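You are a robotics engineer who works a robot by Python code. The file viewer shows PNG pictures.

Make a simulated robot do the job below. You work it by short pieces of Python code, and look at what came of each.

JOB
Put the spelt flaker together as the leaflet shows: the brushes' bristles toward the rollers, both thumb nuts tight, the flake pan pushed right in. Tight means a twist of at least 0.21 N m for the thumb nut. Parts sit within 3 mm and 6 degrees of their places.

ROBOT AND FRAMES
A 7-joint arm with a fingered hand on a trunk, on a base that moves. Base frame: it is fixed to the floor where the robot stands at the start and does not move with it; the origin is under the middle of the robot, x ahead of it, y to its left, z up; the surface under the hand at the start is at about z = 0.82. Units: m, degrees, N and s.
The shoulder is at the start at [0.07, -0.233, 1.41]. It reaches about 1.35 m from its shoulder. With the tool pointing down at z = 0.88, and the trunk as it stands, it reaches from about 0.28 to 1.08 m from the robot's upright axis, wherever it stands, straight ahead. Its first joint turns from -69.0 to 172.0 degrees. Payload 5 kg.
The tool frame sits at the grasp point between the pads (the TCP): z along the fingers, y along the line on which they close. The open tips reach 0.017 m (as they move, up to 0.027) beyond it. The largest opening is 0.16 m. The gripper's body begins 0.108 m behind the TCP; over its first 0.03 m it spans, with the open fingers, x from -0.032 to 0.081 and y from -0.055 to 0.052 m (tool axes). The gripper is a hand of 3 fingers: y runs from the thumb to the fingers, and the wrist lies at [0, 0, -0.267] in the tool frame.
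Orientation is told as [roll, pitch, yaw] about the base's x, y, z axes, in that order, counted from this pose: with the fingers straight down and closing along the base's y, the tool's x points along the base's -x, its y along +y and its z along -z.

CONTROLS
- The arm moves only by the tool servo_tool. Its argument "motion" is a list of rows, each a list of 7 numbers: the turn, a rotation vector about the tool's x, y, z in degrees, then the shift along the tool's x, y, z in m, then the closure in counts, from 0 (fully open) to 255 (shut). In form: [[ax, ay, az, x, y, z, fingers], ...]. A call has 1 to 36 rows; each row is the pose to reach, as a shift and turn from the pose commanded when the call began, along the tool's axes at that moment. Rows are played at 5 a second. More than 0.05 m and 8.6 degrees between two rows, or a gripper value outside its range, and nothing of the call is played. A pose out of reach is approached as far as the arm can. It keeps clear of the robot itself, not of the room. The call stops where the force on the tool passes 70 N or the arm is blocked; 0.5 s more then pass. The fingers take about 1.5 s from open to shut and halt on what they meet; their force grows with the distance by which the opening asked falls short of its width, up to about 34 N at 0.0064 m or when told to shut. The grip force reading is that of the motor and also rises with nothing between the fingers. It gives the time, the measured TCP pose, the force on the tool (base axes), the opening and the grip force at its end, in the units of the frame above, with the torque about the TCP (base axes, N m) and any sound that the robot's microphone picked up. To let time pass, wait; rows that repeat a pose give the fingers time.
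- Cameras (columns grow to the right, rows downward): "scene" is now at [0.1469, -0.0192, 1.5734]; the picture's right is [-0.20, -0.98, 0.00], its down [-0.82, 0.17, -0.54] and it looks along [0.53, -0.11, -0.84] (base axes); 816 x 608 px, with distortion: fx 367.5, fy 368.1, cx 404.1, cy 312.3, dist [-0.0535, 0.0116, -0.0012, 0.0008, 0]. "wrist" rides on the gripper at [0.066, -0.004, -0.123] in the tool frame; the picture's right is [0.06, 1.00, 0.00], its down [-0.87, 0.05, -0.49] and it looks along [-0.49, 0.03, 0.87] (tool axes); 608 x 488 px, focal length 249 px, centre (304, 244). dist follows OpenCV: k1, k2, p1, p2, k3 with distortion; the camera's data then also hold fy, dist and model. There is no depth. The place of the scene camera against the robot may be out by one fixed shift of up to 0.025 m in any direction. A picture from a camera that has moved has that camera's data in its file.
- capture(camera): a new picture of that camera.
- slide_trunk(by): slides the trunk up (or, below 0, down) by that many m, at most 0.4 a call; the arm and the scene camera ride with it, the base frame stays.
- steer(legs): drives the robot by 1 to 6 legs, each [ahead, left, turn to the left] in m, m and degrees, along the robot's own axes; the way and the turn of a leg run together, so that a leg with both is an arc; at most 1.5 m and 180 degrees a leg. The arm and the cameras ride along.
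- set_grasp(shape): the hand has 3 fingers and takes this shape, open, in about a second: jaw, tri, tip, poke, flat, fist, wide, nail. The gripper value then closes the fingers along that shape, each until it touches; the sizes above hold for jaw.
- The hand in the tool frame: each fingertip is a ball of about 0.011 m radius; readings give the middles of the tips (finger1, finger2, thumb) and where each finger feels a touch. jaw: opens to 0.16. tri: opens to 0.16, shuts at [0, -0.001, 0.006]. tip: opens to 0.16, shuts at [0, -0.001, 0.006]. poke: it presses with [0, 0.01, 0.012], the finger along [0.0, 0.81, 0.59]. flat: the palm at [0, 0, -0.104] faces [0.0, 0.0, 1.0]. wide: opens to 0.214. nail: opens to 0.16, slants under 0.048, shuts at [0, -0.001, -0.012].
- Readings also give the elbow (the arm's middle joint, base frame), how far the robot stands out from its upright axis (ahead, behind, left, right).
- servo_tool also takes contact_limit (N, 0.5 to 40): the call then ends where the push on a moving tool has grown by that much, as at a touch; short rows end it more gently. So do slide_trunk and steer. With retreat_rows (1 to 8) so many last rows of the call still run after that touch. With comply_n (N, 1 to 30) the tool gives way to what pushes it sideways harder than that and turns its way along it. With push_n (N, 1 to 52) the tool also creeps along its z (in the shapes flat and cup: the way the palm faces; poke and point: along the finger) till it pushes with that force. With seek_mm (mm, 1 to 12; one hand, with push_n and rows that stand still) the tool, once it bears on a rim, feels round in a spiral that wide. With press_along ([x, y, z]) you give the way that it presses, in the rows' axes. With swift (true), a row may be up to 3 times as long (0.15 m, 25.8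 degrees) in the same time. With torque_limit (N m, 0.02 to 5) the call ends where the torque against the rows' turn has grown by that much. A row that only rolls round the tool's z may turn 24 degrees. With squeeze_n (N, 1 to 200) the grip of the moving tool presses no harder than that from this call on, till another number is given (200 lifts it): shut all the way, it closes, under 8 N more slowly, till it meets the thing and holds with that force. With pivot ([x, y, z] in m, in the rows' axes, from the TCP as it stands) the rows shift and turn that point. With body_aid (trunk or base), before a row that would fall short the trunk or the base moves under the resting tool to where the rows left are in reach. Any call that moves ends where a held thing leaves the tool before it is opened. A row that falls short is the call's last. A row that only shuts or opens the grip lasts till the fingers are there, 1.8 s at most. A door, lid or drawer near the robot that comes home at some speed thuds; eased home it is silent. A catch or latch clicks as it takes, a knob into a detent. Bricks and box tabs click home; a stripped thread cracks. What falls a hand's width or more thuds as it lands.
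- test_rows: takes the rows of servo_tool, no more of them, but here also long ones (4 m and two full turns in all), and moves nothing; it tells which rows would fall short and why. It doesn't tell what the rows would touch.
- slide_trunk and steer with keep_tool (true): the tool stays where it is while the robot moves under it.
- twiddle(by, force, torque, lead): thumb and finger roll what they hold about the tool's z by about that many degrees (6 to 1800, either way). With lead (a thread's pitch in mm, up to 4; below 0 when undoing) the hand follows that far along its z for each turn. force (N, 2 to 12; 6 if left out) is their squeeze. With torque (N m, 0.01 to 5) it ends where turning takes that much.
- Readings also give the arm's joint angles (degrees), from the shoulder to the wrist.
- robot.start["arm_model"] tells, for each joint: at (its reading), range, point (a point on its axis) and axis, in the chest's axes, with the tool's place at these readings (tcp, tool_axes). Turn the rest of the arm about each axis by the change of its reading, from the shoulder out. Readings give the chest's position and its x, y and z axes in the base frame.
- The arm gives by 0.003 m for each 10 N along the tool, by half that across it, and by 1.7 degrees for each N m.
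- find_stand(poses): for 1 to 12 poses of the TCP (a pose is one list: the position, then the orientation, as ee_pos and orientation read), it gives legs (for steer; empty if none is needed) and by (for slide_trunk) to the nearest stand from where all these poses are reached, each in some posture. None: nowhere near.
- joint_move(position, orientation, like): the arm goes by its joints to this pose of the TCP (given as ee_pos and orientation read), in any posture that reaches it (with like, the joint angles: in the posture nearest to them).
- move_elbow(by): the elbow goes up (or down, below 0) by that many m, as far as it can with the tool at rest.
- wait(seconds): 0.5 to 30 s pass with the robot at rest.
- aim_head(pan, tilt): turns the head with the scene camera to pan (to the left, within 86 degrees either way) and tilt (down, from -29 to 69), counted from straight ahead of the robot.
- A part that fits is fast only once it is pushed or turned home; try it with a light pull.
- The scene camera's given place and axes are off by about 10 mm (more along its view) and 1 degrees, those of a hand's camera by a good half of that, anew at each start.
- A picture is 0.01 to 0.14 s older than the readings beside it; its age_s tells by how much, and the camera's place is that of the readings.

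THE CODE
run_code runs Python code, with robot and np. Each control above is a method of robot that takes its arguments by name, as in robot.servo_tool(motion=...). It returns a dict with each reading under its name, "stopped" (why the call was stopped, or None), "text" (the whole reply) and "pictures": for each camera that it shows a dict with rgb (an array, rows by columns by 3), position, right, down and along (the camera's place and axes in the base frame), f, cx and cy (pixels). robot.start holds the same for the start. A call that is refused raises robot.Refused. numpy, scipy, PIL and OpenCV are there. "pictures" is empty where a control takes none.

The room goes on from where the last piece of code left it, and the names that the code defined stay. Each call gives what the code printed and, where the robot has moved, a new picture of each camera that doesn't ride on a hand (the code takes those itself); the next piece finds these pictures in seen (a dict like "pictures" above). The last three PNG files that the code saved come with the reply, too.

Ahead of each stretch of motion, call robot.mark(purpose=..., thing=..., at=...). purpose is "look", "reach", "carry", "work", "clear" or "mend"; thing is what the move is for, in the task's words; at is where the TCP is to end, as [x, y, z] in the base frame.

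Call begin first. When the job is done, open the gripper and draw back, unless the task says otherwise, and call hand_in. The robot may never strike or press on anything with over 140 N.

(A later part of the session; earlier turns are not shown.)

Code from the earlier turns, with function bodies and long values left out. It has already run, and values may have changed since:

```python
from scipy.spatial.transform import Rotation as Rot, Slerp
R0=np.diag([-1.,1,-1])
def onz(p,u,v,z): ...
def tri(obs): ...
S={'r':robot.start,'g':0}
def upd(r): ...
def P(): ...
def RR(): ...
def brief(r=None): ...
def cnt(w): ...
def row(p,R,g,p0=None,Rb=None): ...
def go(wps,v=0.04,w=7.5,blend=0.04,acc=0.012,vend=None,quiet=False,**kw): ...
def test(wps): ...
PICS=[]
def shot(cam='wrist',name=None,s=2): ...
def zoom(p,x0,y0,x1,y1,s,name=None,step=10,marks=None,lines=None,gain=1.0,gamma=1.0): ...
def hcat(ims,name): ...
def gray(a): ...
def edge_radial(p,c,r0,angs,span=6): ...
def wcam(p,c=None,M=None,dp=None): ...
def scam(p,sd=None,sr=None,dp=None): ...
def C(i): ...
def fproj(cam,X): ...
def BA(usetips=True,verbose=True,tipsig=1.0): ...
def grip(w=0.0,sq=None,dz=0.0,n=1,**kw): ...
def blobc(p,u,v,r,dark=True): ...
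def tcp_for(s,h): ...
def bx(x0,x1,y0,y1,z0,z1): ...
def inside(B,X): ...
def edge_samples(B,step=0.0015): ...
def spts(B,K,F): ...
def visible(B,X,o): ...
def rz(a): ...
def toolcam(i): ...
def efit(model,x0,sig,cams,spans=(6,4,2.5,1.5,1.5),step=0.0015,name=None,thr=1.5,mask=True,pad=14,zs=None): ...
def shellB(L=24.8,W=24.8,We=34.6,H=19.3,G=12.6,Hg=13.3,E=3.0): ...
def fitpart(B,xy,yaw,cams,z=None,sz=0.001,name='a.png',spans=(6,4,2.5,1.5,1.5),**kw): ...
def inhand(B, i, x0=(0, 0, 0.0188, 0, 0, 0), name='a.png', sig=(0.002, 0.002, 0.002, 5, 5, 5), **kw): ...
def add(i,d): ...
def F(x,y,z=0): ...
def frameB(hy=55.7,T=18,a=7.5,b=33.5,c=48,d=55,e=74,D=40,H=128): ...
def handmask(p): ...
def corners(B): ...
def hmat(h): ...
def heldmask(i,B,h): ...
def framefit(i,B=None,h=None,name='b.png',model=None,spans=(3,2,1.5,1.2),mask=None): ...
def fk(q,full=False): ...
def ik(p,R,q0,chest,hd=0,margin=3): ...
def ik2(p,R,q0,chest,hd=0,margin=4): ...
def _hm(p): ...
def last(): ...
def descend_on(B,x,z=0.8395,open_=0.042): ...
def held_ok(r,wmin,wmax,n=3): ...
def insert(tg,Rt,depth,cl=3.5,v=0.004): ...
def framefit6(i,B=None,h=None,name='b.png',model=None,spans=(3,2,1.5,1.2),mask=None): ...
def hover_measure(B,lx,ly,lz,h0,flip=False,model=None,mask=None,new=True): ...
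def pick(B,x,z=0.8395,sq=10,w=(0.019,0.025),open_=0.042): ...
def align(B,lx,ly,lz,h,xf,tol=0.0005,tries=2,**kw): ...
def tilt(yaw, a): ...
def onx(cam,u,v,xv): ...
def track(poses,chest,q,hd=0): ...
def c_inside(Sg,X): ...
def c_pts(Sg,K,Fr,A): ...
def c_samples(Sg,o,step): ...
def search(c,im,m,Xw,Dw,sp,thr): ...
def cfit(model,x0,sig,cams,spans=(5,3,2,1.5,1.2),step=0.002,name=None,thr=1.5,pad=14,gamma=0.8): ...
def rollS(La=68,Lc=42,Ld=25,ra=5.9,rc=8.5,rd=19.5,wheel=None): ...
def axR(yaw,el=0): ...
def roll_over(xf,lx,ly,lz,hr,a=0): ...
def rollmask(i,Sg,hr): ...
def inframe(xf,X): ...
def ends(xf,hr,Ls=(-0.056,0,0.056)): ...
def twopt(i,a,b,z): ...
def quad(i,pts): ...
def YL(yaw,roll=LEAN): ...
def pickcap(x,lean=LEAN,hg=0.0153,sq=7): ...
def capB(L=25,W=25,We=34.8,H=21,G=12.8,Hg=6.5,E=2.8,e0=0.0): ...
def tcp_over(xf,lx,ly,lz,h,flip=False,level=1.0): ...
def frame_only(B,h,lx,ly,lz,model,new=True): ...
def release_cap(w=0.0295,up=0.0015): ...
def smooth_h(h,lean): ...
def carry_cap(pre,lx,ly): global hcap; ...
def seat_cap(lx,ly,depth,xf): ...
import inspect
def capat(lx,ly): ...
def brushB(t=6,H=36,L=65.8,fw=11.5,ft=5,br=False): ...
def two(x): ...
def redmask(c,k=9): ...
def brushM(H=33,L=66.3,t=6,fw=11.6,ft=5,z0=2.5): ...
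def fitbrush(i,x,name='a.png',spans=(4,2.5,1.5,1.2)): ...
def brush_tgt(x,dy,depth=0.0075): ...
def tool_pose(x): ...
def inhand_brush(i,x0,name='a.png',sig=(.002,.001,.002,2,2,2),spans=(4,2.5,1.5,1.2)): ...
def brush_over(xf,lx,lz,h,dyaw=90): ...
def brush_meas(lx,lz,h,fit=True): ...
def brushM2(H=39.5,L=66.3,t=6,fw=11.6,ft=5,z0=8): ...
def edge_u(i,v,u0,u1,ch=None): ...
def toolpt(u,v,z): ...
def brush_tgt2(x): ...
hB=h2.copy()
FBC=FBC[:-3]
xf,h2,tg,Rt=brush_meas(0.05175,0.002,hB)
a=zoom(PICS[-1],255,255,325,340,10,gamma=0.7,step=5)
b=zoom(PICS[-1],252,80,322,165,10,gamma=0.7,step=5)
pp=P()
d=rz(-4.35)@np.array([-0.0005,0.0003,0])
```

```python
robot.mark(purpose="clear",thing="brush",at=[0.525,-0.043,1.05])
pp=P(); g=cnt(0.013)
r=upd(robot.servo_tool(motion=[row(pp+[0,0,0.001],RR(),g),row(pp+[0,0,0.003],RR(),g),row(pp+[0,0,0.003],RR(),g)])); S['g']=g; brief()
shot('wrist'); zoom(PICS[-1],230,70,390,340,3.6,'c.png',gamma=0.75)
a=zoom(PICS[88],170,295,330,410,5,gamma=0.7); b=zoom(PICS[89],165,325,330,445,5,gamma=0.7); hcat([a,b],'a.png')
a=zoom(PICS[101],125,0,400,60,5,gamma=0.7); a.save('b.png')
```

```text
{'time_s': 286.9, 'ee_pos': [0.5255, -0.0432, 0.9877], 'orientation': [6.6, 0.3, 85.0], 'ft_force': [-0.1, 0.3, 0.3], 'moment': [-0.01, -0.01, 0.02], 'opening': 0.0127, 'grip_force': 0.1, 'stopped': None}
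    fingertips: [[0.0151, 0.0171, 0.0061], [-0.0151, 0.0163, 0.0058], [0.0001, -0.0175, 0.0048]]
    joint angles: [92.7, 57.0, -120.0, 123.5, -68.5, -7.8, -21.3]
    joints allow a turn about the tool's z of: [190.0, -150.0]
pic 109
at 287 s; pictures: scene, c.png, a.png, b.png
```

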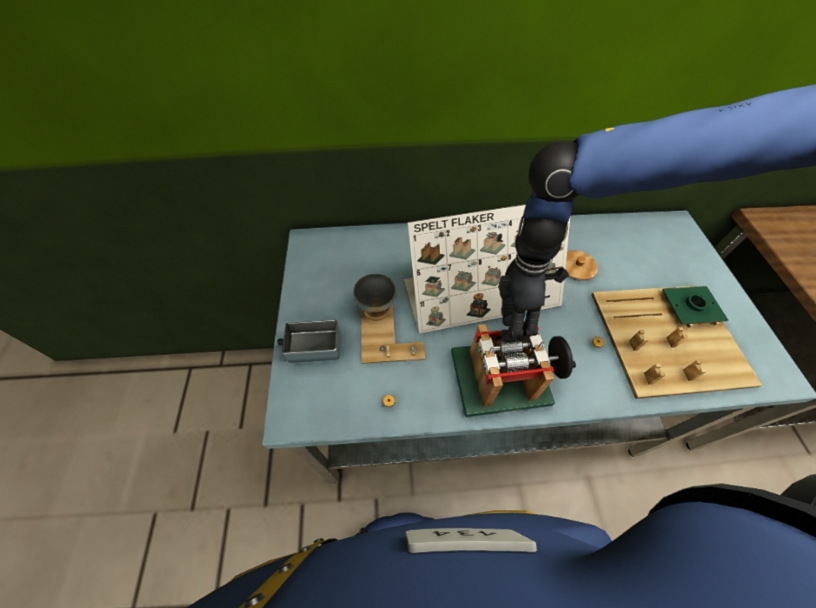

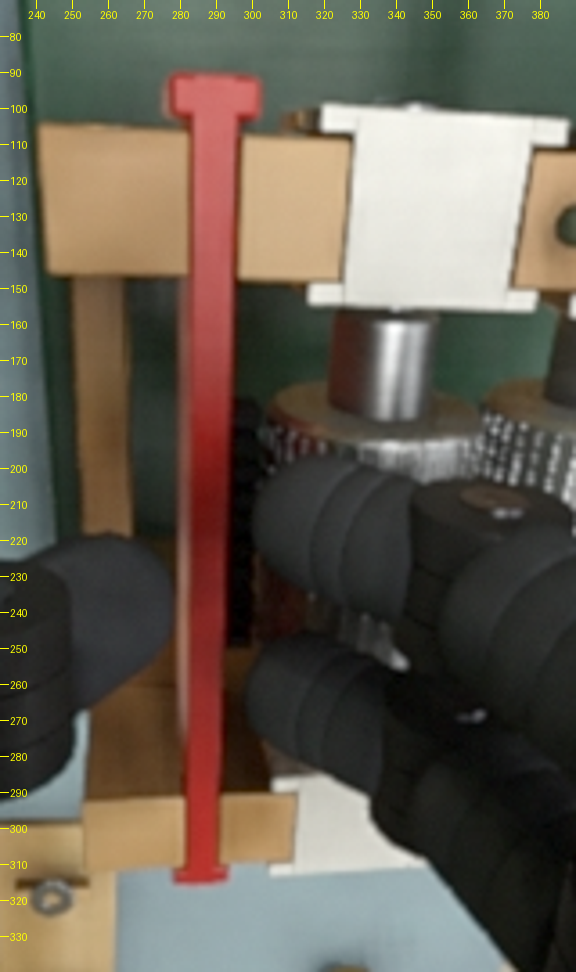

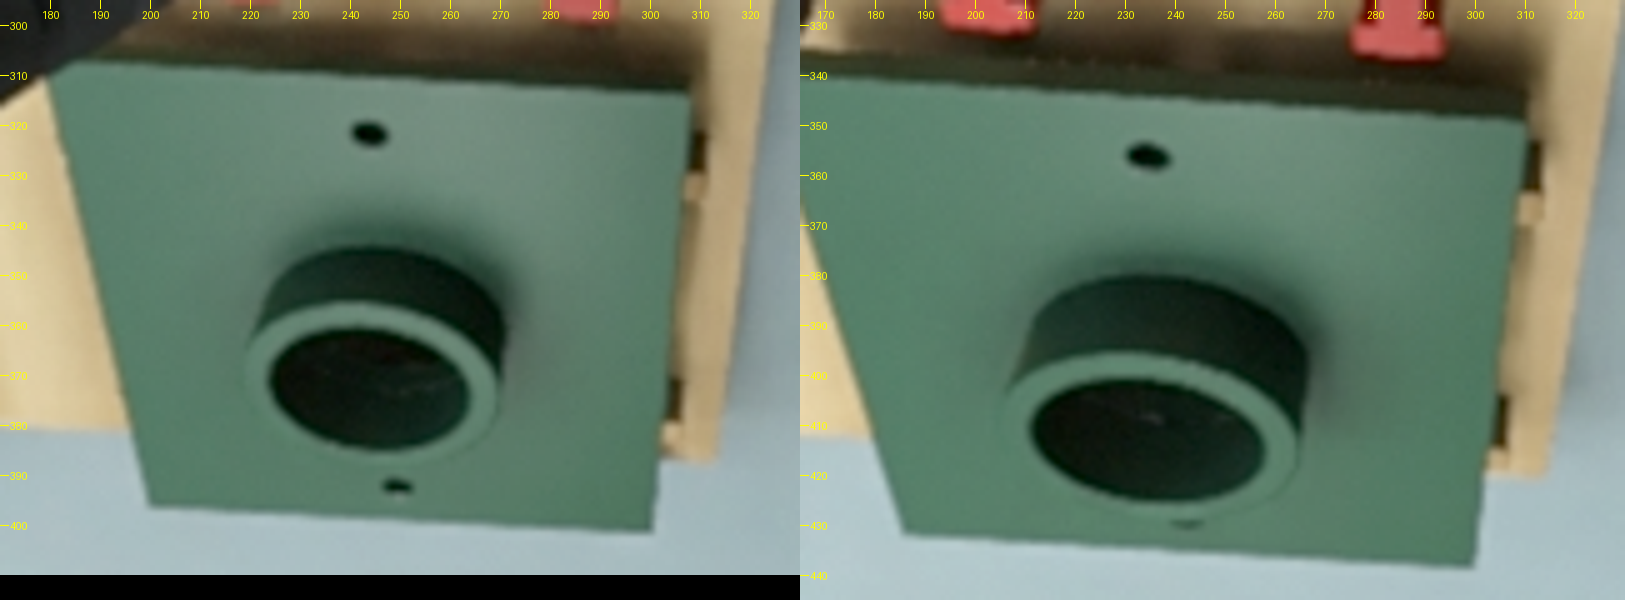

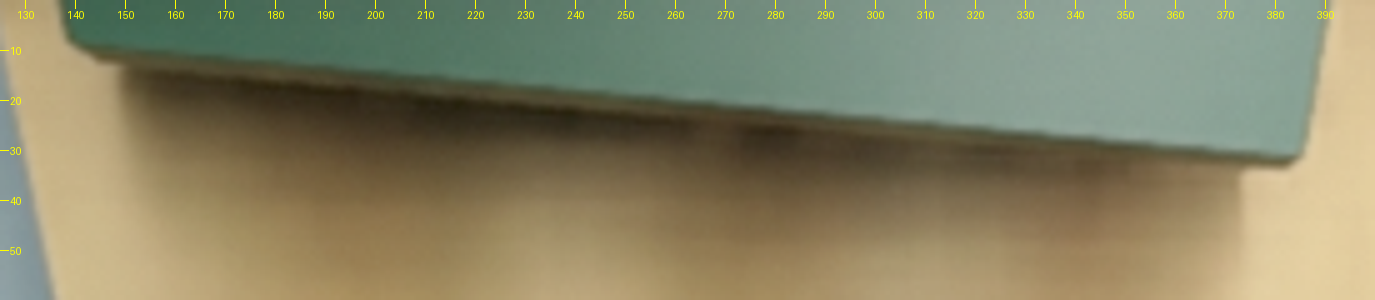

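```python
c88,c89,c101=C(88),C(89),C(101)
h1=blobc(PICS[88],243.8,321.7,6); h2_=blobc(PICS[88],249.3,392.2,5); h3=blobc(PICS[89],234.5,356.2,7); print(h1,h2_,h3)
print(tri([(c88,*h1),(c89,*h3)]))
for z in (0.845,0.85,0.855,0.86):
    a=onz(c88,*h1,z); b=onz(c88,*h2_,z); print(z,a,b,np.linalg.norm(a-b), onz(c88,308,313.7,z),onz(c89,310,349.3,z),onz(c101,138.5,8,z),onz(c101,385.5,31,z))
def deckB(w,l,t): return np.array([bx(-w,w,-l,l,-t,0)])
cams=[C(i) for i in (88,89,101,35,43)]
xd=efit(lambda x:(deckB(*x[4:7]),x[:3],rz(x[3])),[0.565,-0.645,0.852,-7.1,60,72,6],[.004,.004,.004,1,3,3,2],cams[:4],spans=(8,6,4,2.5,1.5),name='a.png',step=0.003)
```

```text
(243.96116655553166, 321.86973594970584) (249.48116302402988, 392.22659603441747) (234.68852156279877, 356.38106139203103)
(array([ 0.5645, -0.5934,  0.8536]), [array([-0.3, -0. ]), array([0.4, 0.1])])
0.845 [ 0.5612 -0.6023  0.845 ] [ 0.5464 -0.7189  0.845 ] 0.11752197121596747 [ 0.6247 -0.5945  0.845 ] [ 0.6241 -0.5977  0.845 ] [ 0.6279 -0.59    0.845 ] [ 0.5061 -0.5746  0.845 ]
0.85 [ 0.5633 -0.5972  0.85  ] [ 0.5489 -0.7105  0.85  ] 0.11419943626165649 [ 0.625  -0.5897  0.85  ] [ 0.6244 -0.5913  0.85  ] [ 0.6257 -0.5886  0.85  ] [ 0.5076 -0.5737  0.85  ]
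0.855 [ 0.5654 -0.5921  0.855 ] [ 0.5515 -0.7021  0.855 ] 0.1108769013073454 [ 0.6253 -0.5848  0.855 ] [ 0.6247 -0.5849  0.855 ] [ 0.6235 -0.5872  0.855 ] [ 0.5091 -0.5728  0.855 ]
0.86 [ 0.5675 -0.587   0.86  ] [ 0.554  -0.6937  0.86  ] 0.10755436635303442 [ 0.6256 -0.5799  0.86  ] [ 0.625  -0.5785  0.86  ] [ 0.6213 -0.5859  0.86  ] [ 0.5106 -0.5719  0.86  ]
fit [ 0.5613 -0.6436  0.8571 -7.2091 59.6151 68.8069 14.0817] n [(171, 206), (179, 215), (45, 89), (51, 104)] med 0.28
at 287 s; pictures: a.png
```

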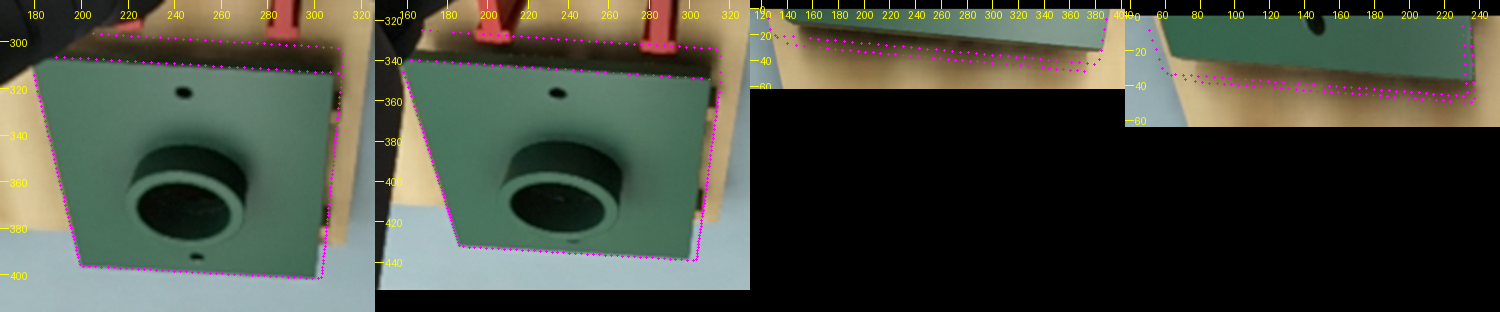

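```python
z=0.8536
a=onz(c88,*h1,z); b=onz(c88,*h2_,z); ctr=(a+b)/2; yw=np.degrees(np.arctan2((a-b)[1],(a-b)[0]))-90; print(ctr,yw)
for uv in [(308,313.7),(300.3,401.6),(199.7,396.2),(180,311)]: print((rz(yw).T@(onz(c88,*uv,z)-ctr)*1000))
xd=efit(lambda x:(deckB(*x[4:7]),x[:3],rz(x[3])),[*ctr,yw,58.5,65,6],[.002,.002,.001,1,1,1,1.5],cams[:2],spans=(2.5,2,1.5),name='a.png',step=0.003)
def ringS(ro,ri,h): return np.array([[0,h,ro,ro],[h-1e-5,h,ri,ri]])
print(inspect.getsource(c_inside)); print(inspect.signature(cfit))
xr=cfit(lambda x:(ringS(x[3],x[4],x[5]),x[:3],np.eye(3)),[*ctr,0.027,0.021,0.02],[.002,.002,0,.002,.002,.003],cams[:2],name='b.png')
```

```text
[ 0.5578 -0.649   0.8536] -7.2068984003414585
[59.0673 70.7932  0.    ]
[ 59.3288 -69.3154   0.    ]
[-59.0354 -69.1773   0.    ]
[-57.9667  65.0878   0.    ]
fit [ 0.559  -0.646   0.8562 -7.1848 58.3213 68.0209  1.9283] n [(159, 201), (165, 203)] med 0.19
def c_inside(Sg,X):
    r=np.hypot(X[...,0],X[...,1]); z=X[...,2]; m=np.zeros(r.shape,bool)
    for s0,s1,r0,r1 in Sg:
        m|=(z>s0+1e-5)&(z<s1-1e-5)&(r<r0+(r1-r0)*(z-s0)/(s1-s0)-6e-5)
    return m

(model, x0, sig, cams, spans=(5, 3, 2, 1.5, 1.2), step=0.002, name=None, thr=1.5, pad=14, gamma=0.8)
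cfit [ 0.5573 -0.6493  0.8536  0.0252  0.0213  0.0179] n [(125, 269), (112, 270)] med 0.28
at 287 s; pictures: a.png, b.png
```

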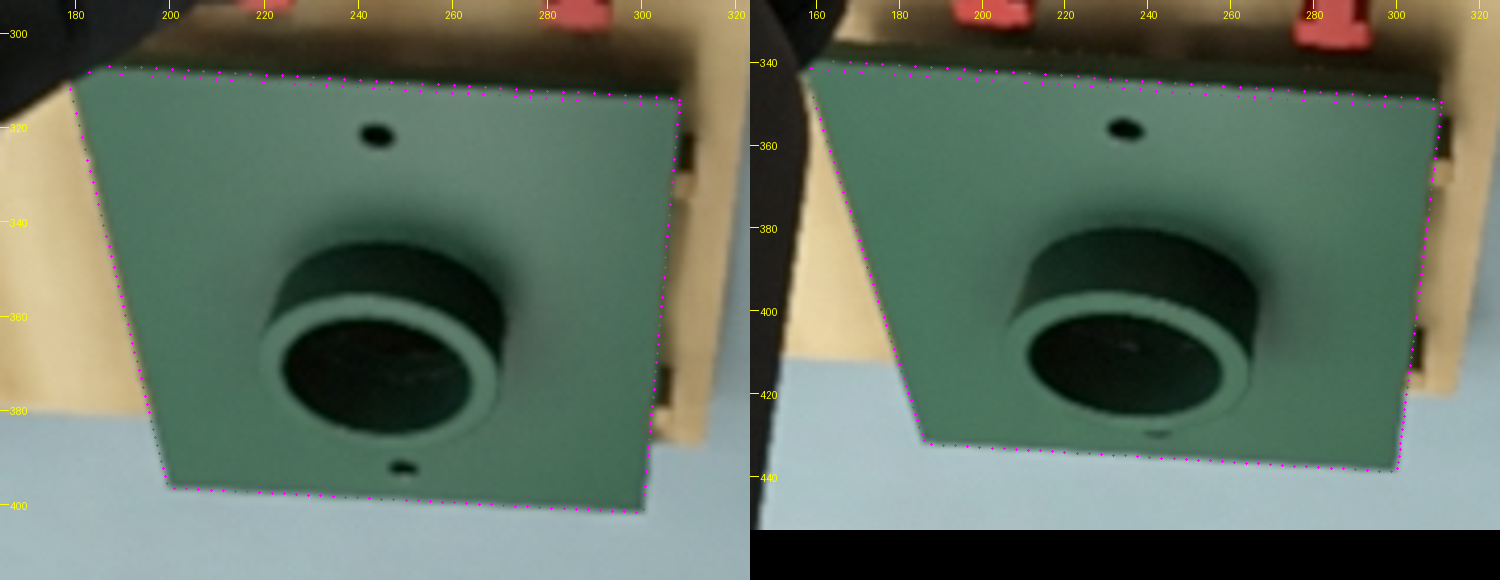

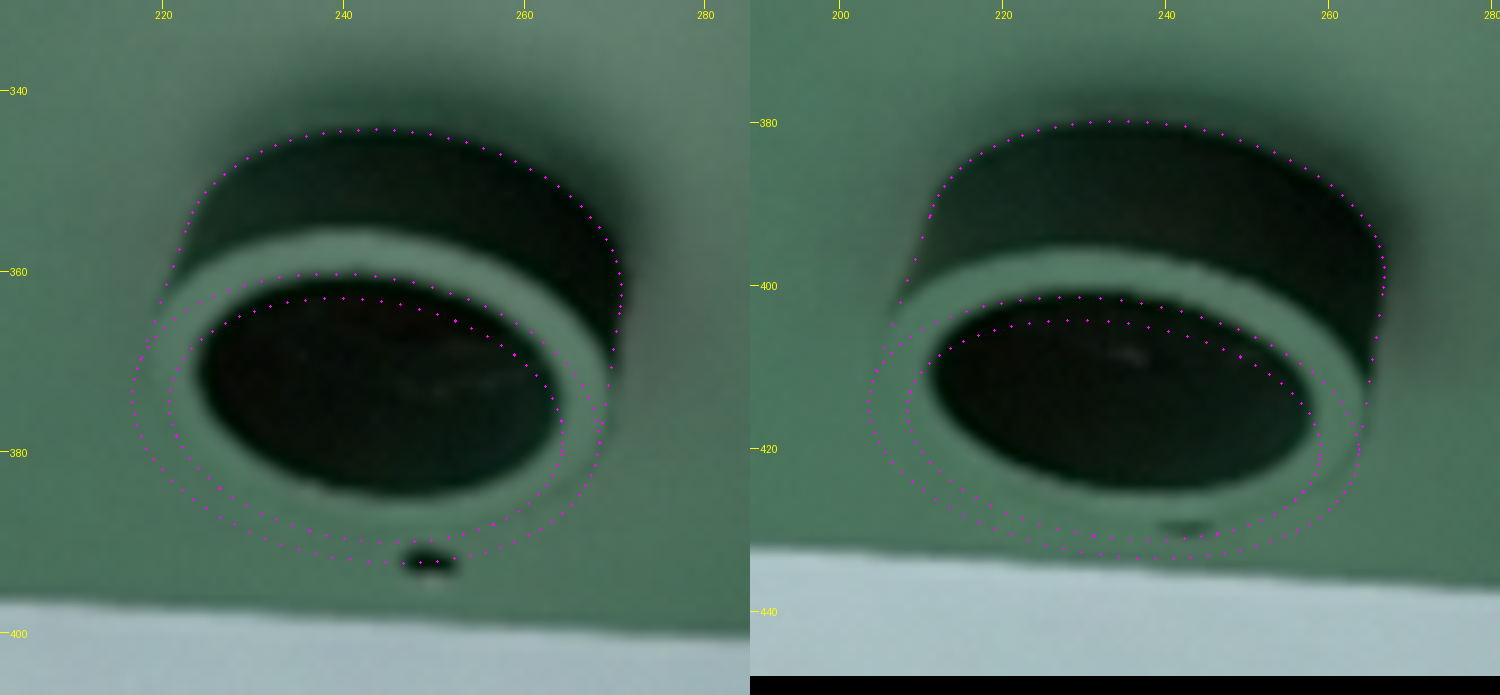

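```python
xr=cfit(lambda x:(ringS(x[3],x[4],x[5]),x[:3],np.eye(3)),[*ctr,0.025,0.0195,0.012],[.002,.002,0,.002,.002,.002],cams[:2],name='b.png',spans=(3,2,1.5))
ims=[zoom(PICS[43],175,0,260,90,8,gamma=0.6),zoom(PICS[35],50,0,250,50,5,gamma=0.6)]
hcat(ims,'a.png')
a=zoom(PICS[14],290,340,390,470,7,step=0).rotate(180); b=zoom(PICS[105],0,190,130,380,5,step=0).rotate(-90,expand=True); hcat([a,b],'c.png')
```

```text
cfit [ 0.5575 -0.6492  0.8536  0.0253  0.0196  0.014 ] n [(238, 253), (234, 254)] med 0.28
at 287 s; pictures: b.png, a.png, c.png
```

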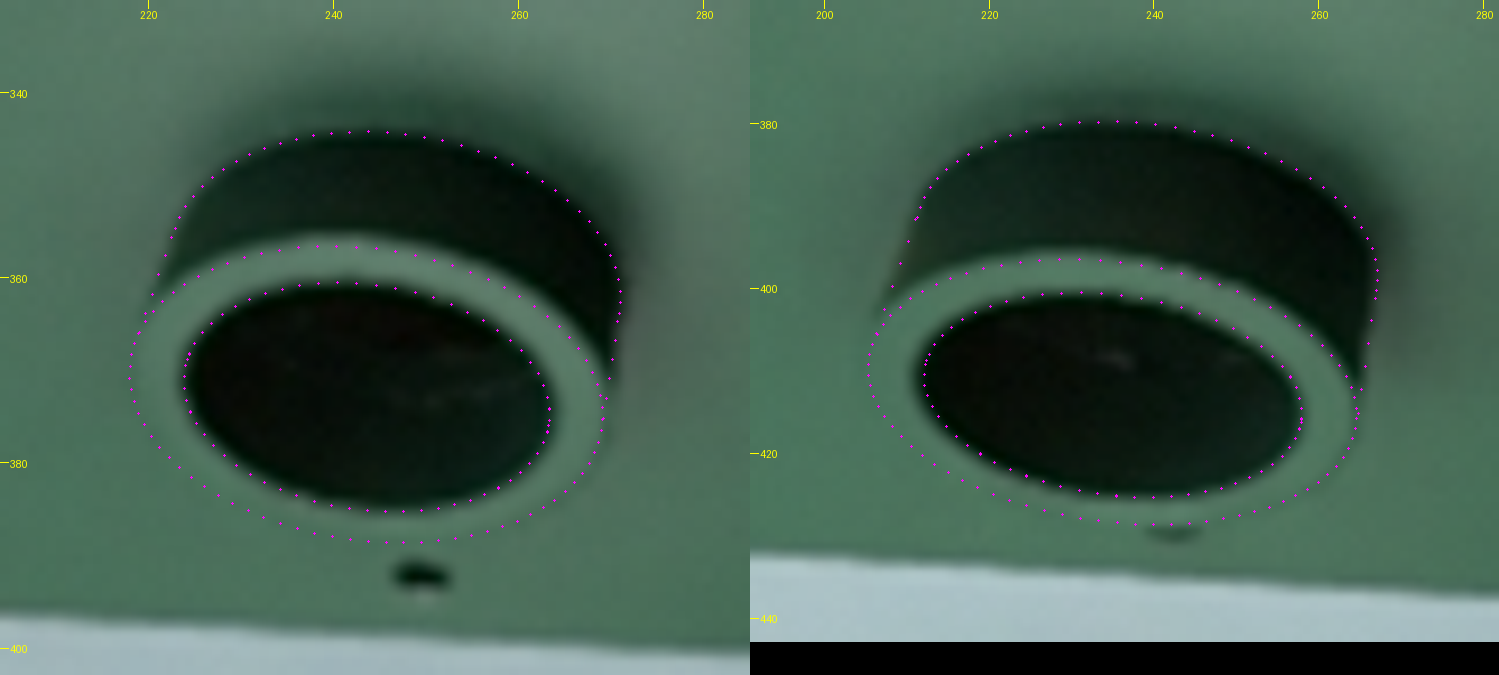

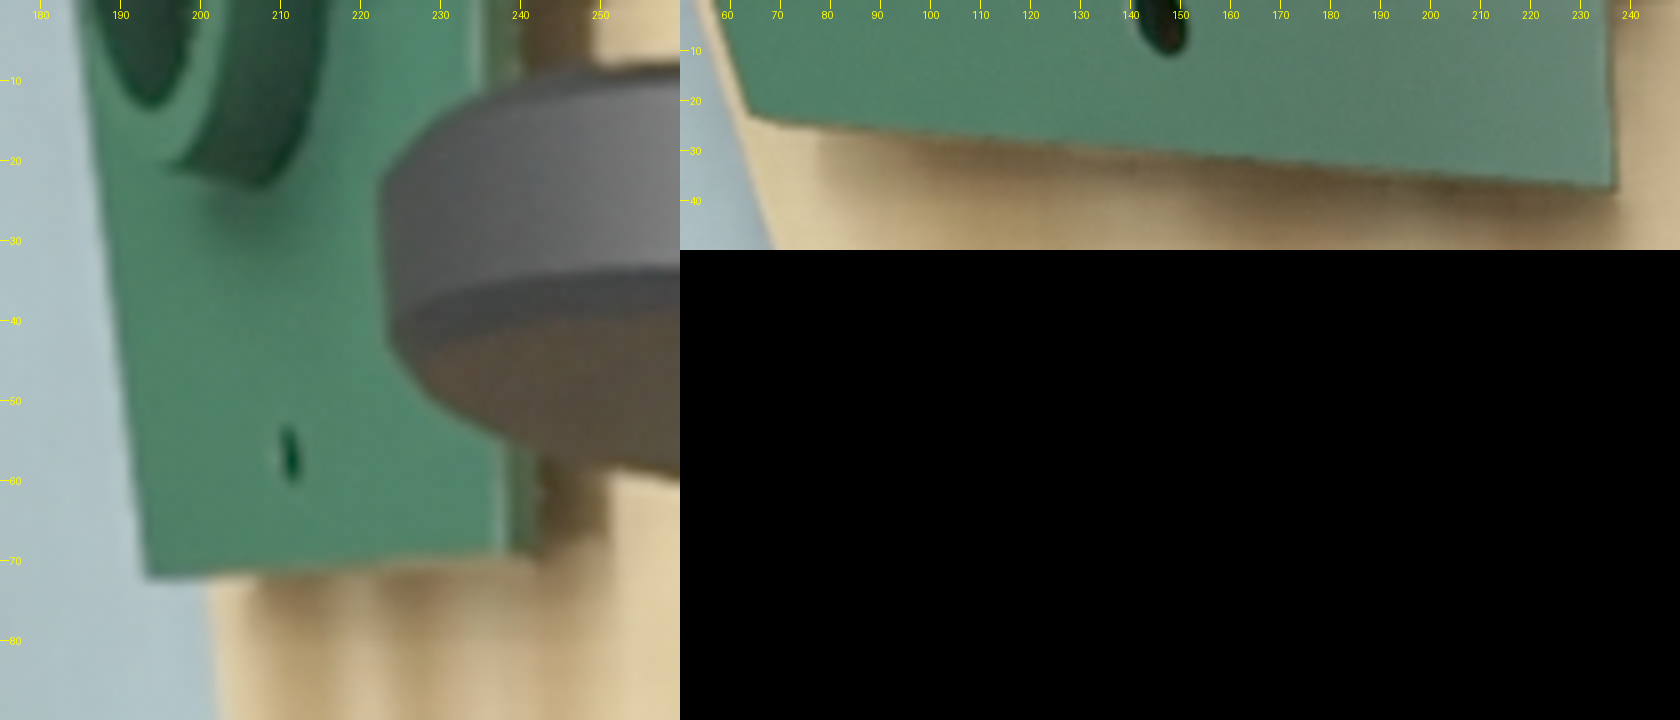

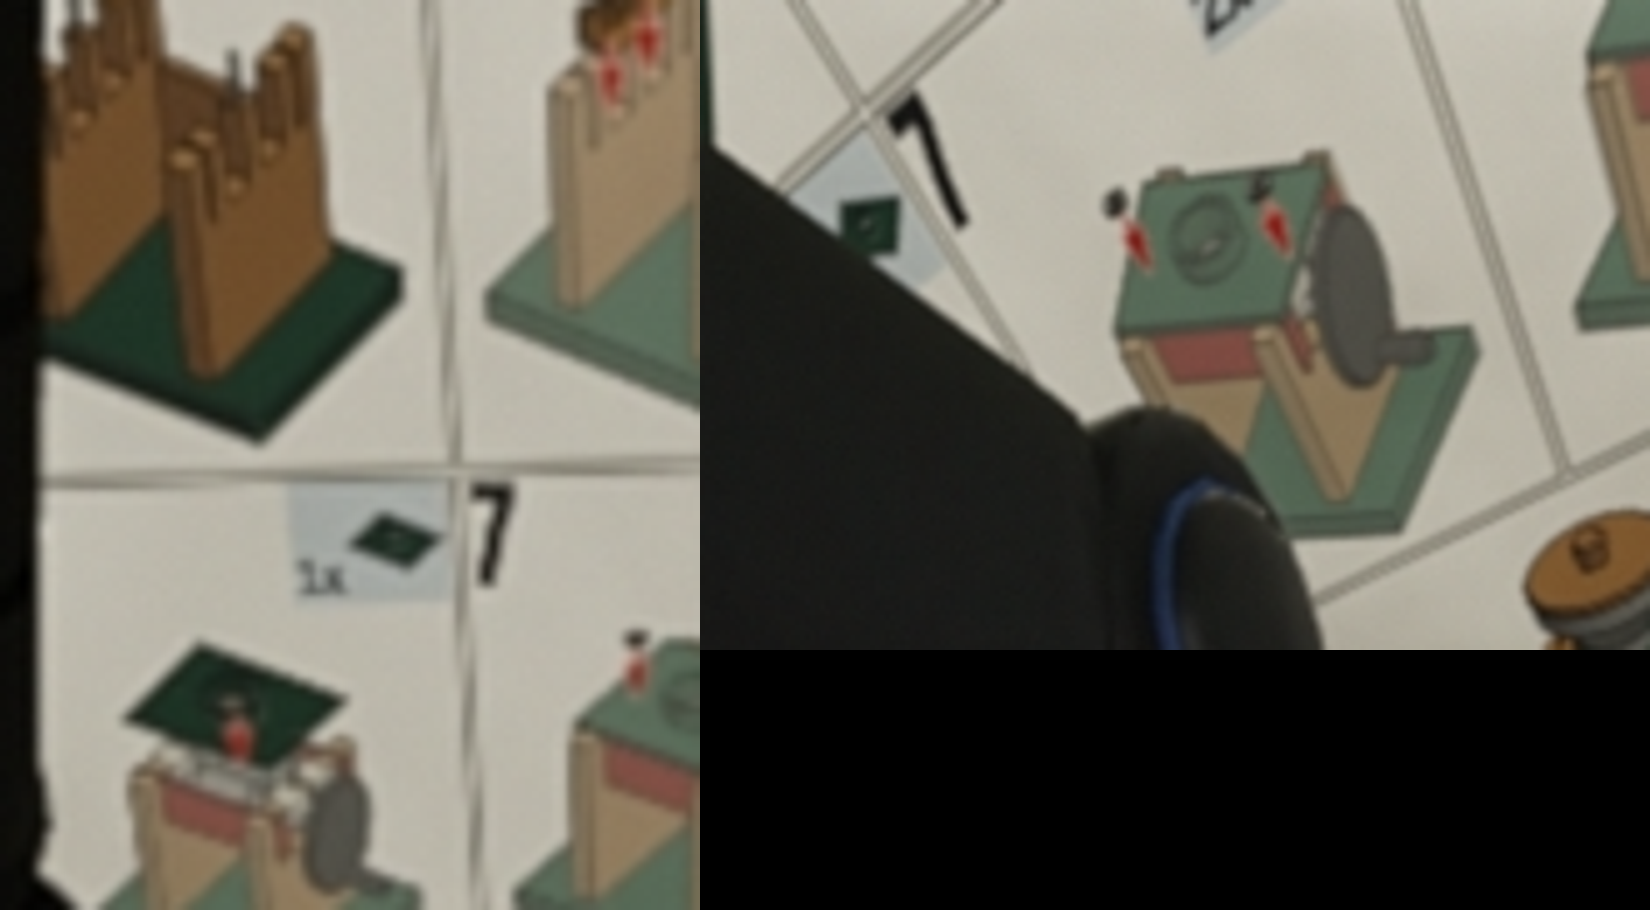

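```python
DK=deckB(59.1,70,5)
p=P(); Rg=YL(82.8,0.4); dk=np.array([0.5577,-0.649,0.8536])
wps=[([p[0],p[1],1.05],RR(),None),([0.54,-0.3,1.055],Rg,cnt(0.09)),([dk[0],dk[1],0.99],Rg,cnt(0.138)),([dk[0],dk[1],0.895],Rg,None)]
t=robot.test_rows(motion=[row(w[0],w[1],100) for w in wps]+[row([dk[0],dk[1],0.853],Rg,100)]); print(t['text'])
if t['text'].startswith('every'):
    robot.mark(purpose="reach",thing="deck plate",at=[0.5577,-0.649,0.855])
    go(wps,v=0.045,acc=0.008,blend=0.04,vend=0.006)
    shot('wrist','w.png')
```

```text
every row is in reach
fingertips at the last pose, as now bent (base frame): [[0.54, -0.661, 0.846], [0.544, -0.631, 0.846], [0.576, -0.65, 0.847]]
{'time_s': 291.8, 'ee_pos': [0.5581, -0.6485, 0.894], 'orientation': [0.5, 0.0, 82.7], 'ft_force': [-0.5, 0.0, 0.7], 'moment': [-0.01, -0.03, 0.0], 'opening': 0.1362, 'grip_force': 0.0, 'stopped': None}
    fingertips: [[0.0154, 0.0791, 0.0071], [-0.0139, 0.0793, 0.0055], [-0.0006, -0.0818, 0.0046]]
    joint angles: [85.2, 75.9, -124.5, 63.8, -53.6, 14.8, -89.6]
    joints allow a turn about the tool's z of: [270.0, -90.0]
pic 110
at 292 s; pictures: scene, w.png
```

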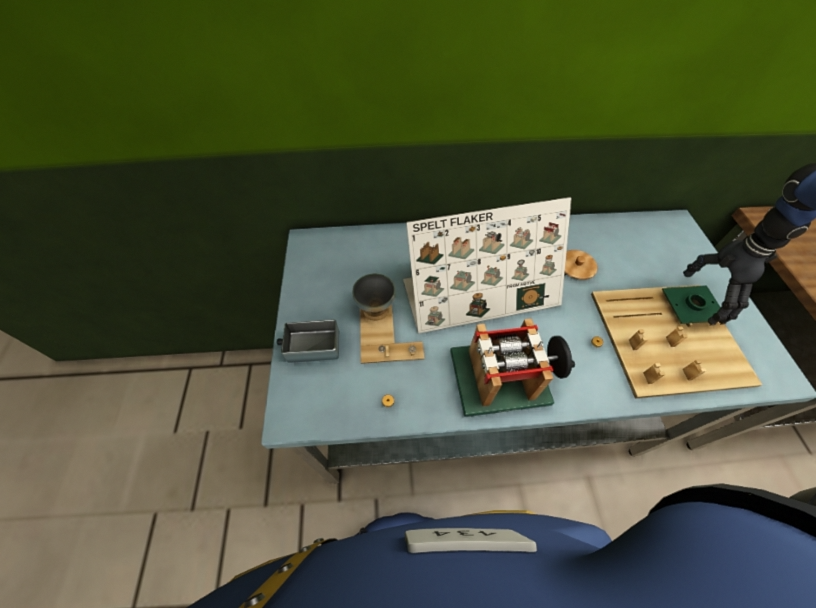

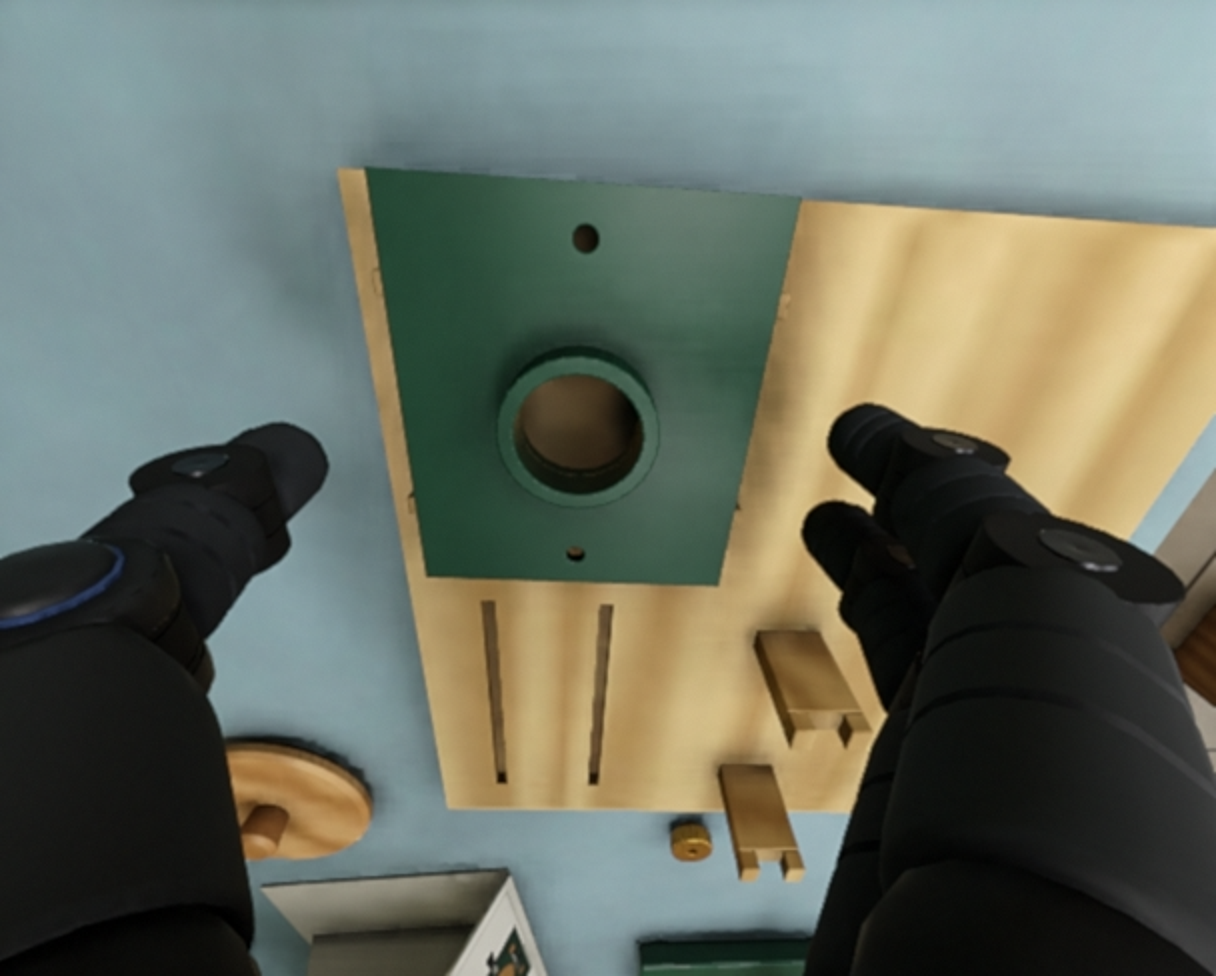

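```python
c=C(110)
ha=blobc(PICS[110],293,119.3,10); hb_=blobc(PICS[110],287.7,276.6,7); print(ha,hb_)
for z in (0.852,0.8536,0.855):
    a=onz(c,*ha,z); b=onz(c,*hb_,z); print(z,(a+b)/2,np.linalg.norm(a-b),np.degrees(np.arctan2((b-a)[1],(b-a)[0]))-90)
print(tri([(c,*hb_),(c88,*h1),(c89,*h3)]),tri([(c,*ha),(c88,*h2_)]))
xd=efit(lambda x:(deckB(x[4],x[5],0.3),x[:3],rz(x[3])),[0.5577,-0.649,0.8536,-7.2,59.1,70],[.002,.002,0,1,1,1],[c],spans=(3,2,1.5),name='a.png',step=0.003)
for uv in [(189,140),(392,153),(205,250),(369,255)]: print(rz(xd[3]).T@(onz(c,*uv,0.8486)-xd[:3])*1000)
```

```text
(293.0535628440931, 119.29602471854211) (288.09327007992755, 278.4936820195813)
0.852 [ 0.559  -0.6499  0.852 ] 0.11383570634529619 -6.950597982347901
0.8536 [ 0.5589 -0.6506  0.8536] 0.11269758789483886 -6.950597982347901
0.855 [ 0.5588 -0.6511  0.855 ] 0.11170173425068876 -6.950597982347929
(array([ 0.5648, -0.594 ,  0.8532]), [array([1.2, 0.3]), array([0.2, 0. ]), array([1., 0.])]) (array([ 0.5512, -0.7062,  0.8527]), [array([1.6, 0.4]), array([0.8, 0.1])])
fit [ 0.559  -0.6512  0.8536 -7.0844 59.3739 69.5654] n [(173, 174)] med 0.15
[ 62.3354 -40.7254  -5.    ]
[-62.832  -40.1153  -5.    ]
[63.0993 36.5863 -5.    ]
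[-62.3679  35.4585  -5.    ]
at 292 s; pictures: a.png
```

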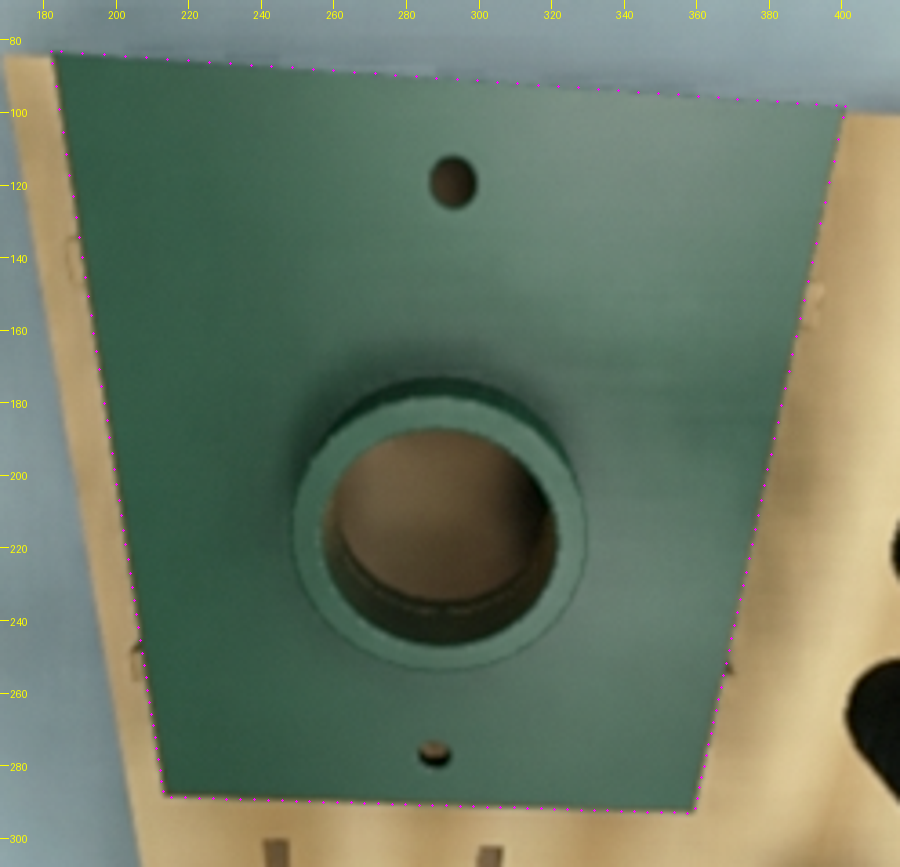

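```python
Rg=YL(xd[3]+90,0.5); tg=np.array([xd[0],xd[1],0.8535-0.004])-Rg@np.array([0,-0.0012,0.0055]); print(tg)
go([(tg,Rg,cnt(0.132))],v=0.012,acc=0.005,vend=0.003)
DKX=np.array([bx(-69.6,69.6,-59.3,59.3,-0.3,0)])
def inhand_deck(i,x0,name='a.png',sig=(.002,.002,.002,2,2,2),spans=(4,2.5,1.5,1.2)):
    return efit(lambda x:(DKX,x[:3],Rot.from_rotvec(x[3:],degrees=True).as_matrix()@R0),x0,sig,[toolcam(i)],name=name,spans=spans,step=0.003)
shot('wrist'); h0=tool_pose(np.r_[xd[:3],xd[3]+90]); hd=inhand_deck(last(),h0,sig=(.002,.002,.002,.2,.2,2)); print(h0)
if abs(hd[1]+0.001)<0.002 and -0.0015<hd[2]<0.004:
    r=grip(0,15,n=2); print(held_ok(r,0.112,0.122))
    shot('wrist','w.png'); hd=inhand_deck(last(),hd,name='b.png')
```

```text
[ 0.5579 -0.651   0.855 ]
{'time_s': 294.1, 'ee_pos': [0.5576, -0.6505, 0.8545], 'orientation': [0.5, 0.0, 82.7], 'ft_force': [0.4, -0.2, -0.3], 'moment': [0.03, -0.01, 0.02], 'opening': 0.1307, 'grip_force': 0.2, 'stopped': None}
    fingertips: [[0.0155, 0.0766, 0.0061], [-0.0149, 0.077, 0.0055], [-0.0003, -0.0778, 0.0052]]
    joint angles: [79.9, 73.3, -124.2, 60.5, -49.1, 16.9, -88.3]
    joints allow a turn about the tool's z of: [280.0, -90.0]
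pic 111
fit [ 0.0008 -0.0004  0.0016  0.3044  0.0132 -0.2152] n [(171, 174)] med 0.12
[ 0.0005 -0.0015  0.0009  0.5     0.0009 -0.2156]
{'time_s': 295.6, 'ee_pos': [0.5574, -0.6506, 0.8545], 'orientation': [0.3, 0.0, 82.8], 'ft_force': [0.7, -0.1, 1.7], 'moment': [0.01, -0.01, -0.01], 'opening': 0.1141, 'grip_force': 15.2, 'stopped': None}
    mean force: [-0.28, -0.03, -0.04]
    fingertips: [[0.0157, 0.0665, 0.0065], [-0.0149, 0.0658, 0.0055], [0.0, -0.0713, 0.0049]]
    touch: [[0.0148, 0.0584, 0.0069], [-0.0149, 0.0571, 0.0057], [0.0003, -0.0626, 0.0039]]
    joint angles: [79.9, 73.4, -124.2, 60.6, -49.1, 16.9, -88.3]
    joints allow a turn about the tool's z of: [280.0, -90.0]
True
pic 112
fit [ 0.0007 -0.0024  0.0017  0.2498  0.0187 -0.1089] n [(156, 159)] med 0.14
at 296 s; pictures: scene, a.png, w.png, b.png
```

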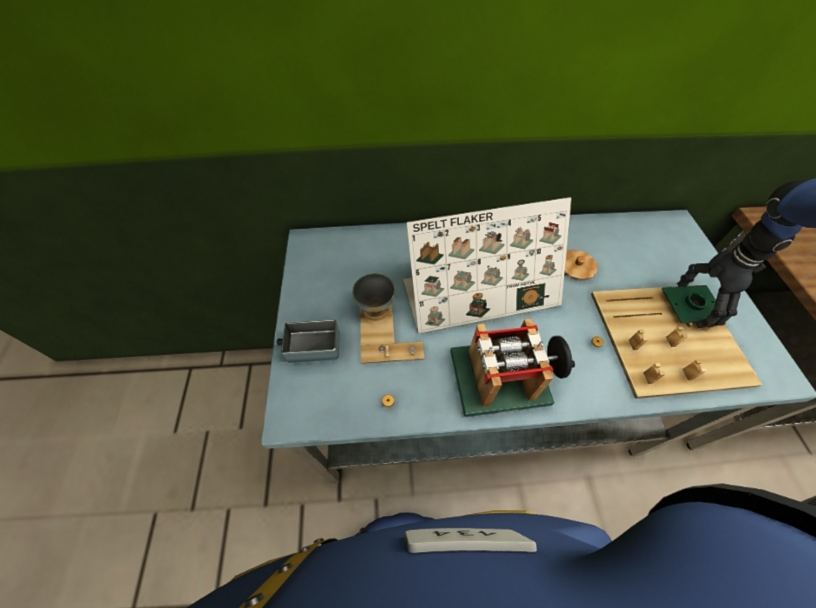

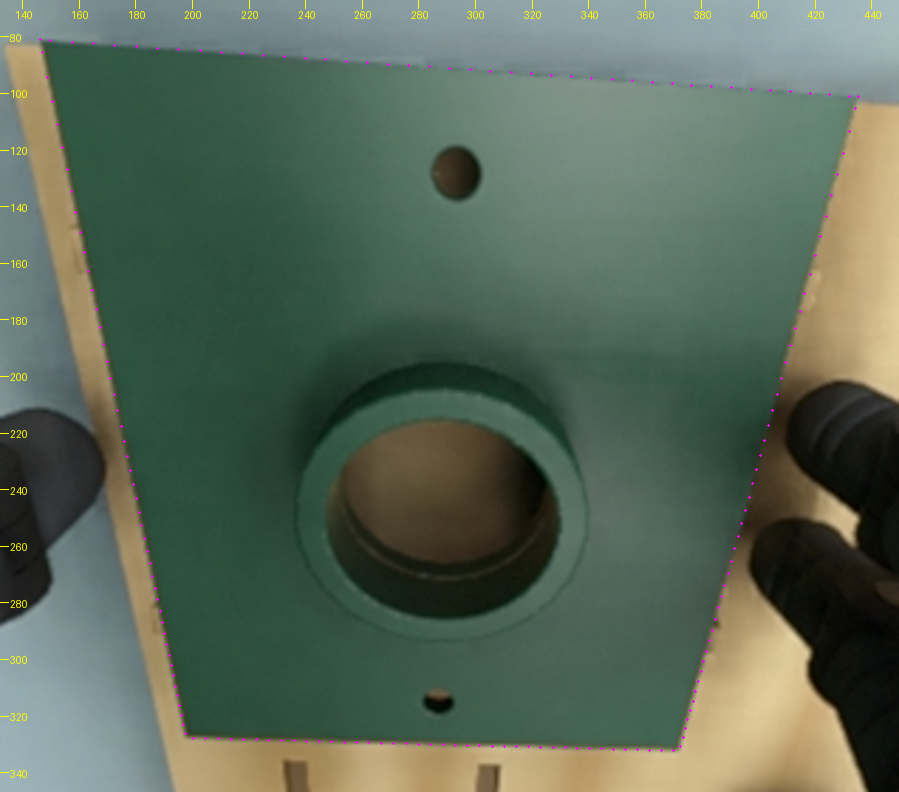

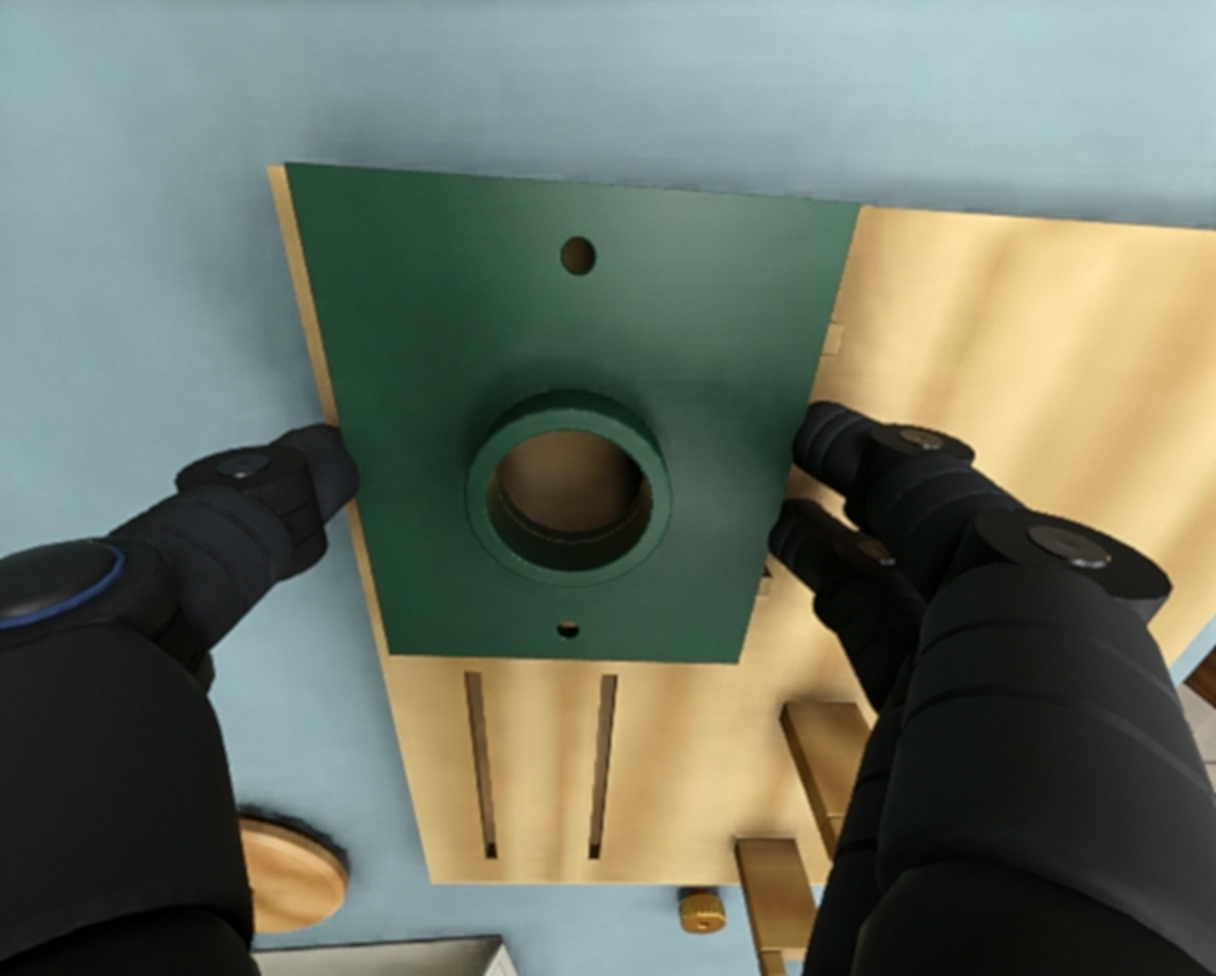

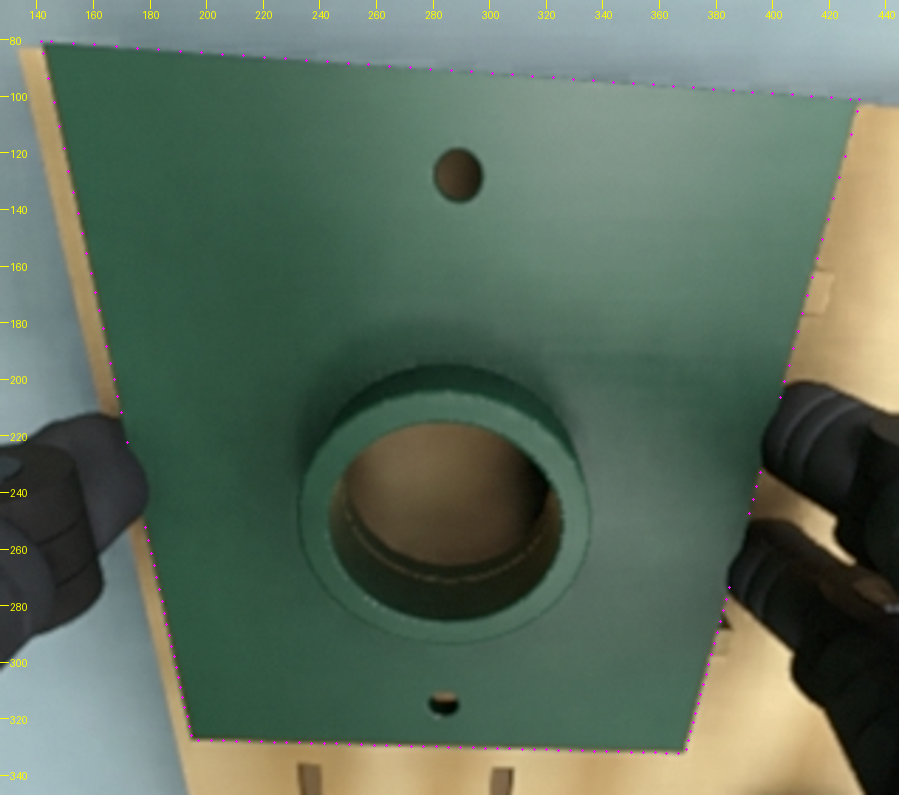

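```python
robot.mark(purpose="carry",thing="deck plate",at=[0.4735,-0.0375,0.977])
go([(P()+[0,0,0.02],RR(),None)],v=0.008,acc=0.003)
shot('wrist'); hd2=inhand_deck(last(),hd,name='b.png')
```

```text
{'time_s': 296.8, 'ee_pos': [0.558, -0.6507, 0.8745], 'orientation': [0.3, 0.0, 82.8], 'ft_force': [-0.2, -0.2, -2.5], 'moment': [-0.01, -0.01, -0.02], 'opening': 0.1134, 'grip_force': 14.5, 'stopped': None}
    fingertips: [[0.0157, 0.0665, 0.0065], [-0.0149, 0.0658, 0.0055], [0.0, -0.0713, 0.0049]]
    touch: [[0.0151, 0.0577, 0.0077], [-0.0151, 0.0584, 0.0056], [0.0, -0.0619, 0.0039]]
    joint angles: [82.2, 74.7, -123.8, 62.0, -51.6, 15.7, -89.3]
    joints allow a turn about the tool's z of: [270.0, -90.0]
pic 113
fit [ 0.0008 -0.0026  0.0022  0.1825 -0.4109 -0.1175] n [(156, 159)] med 0.11
at 297 s; pictures: scene, b.png
```

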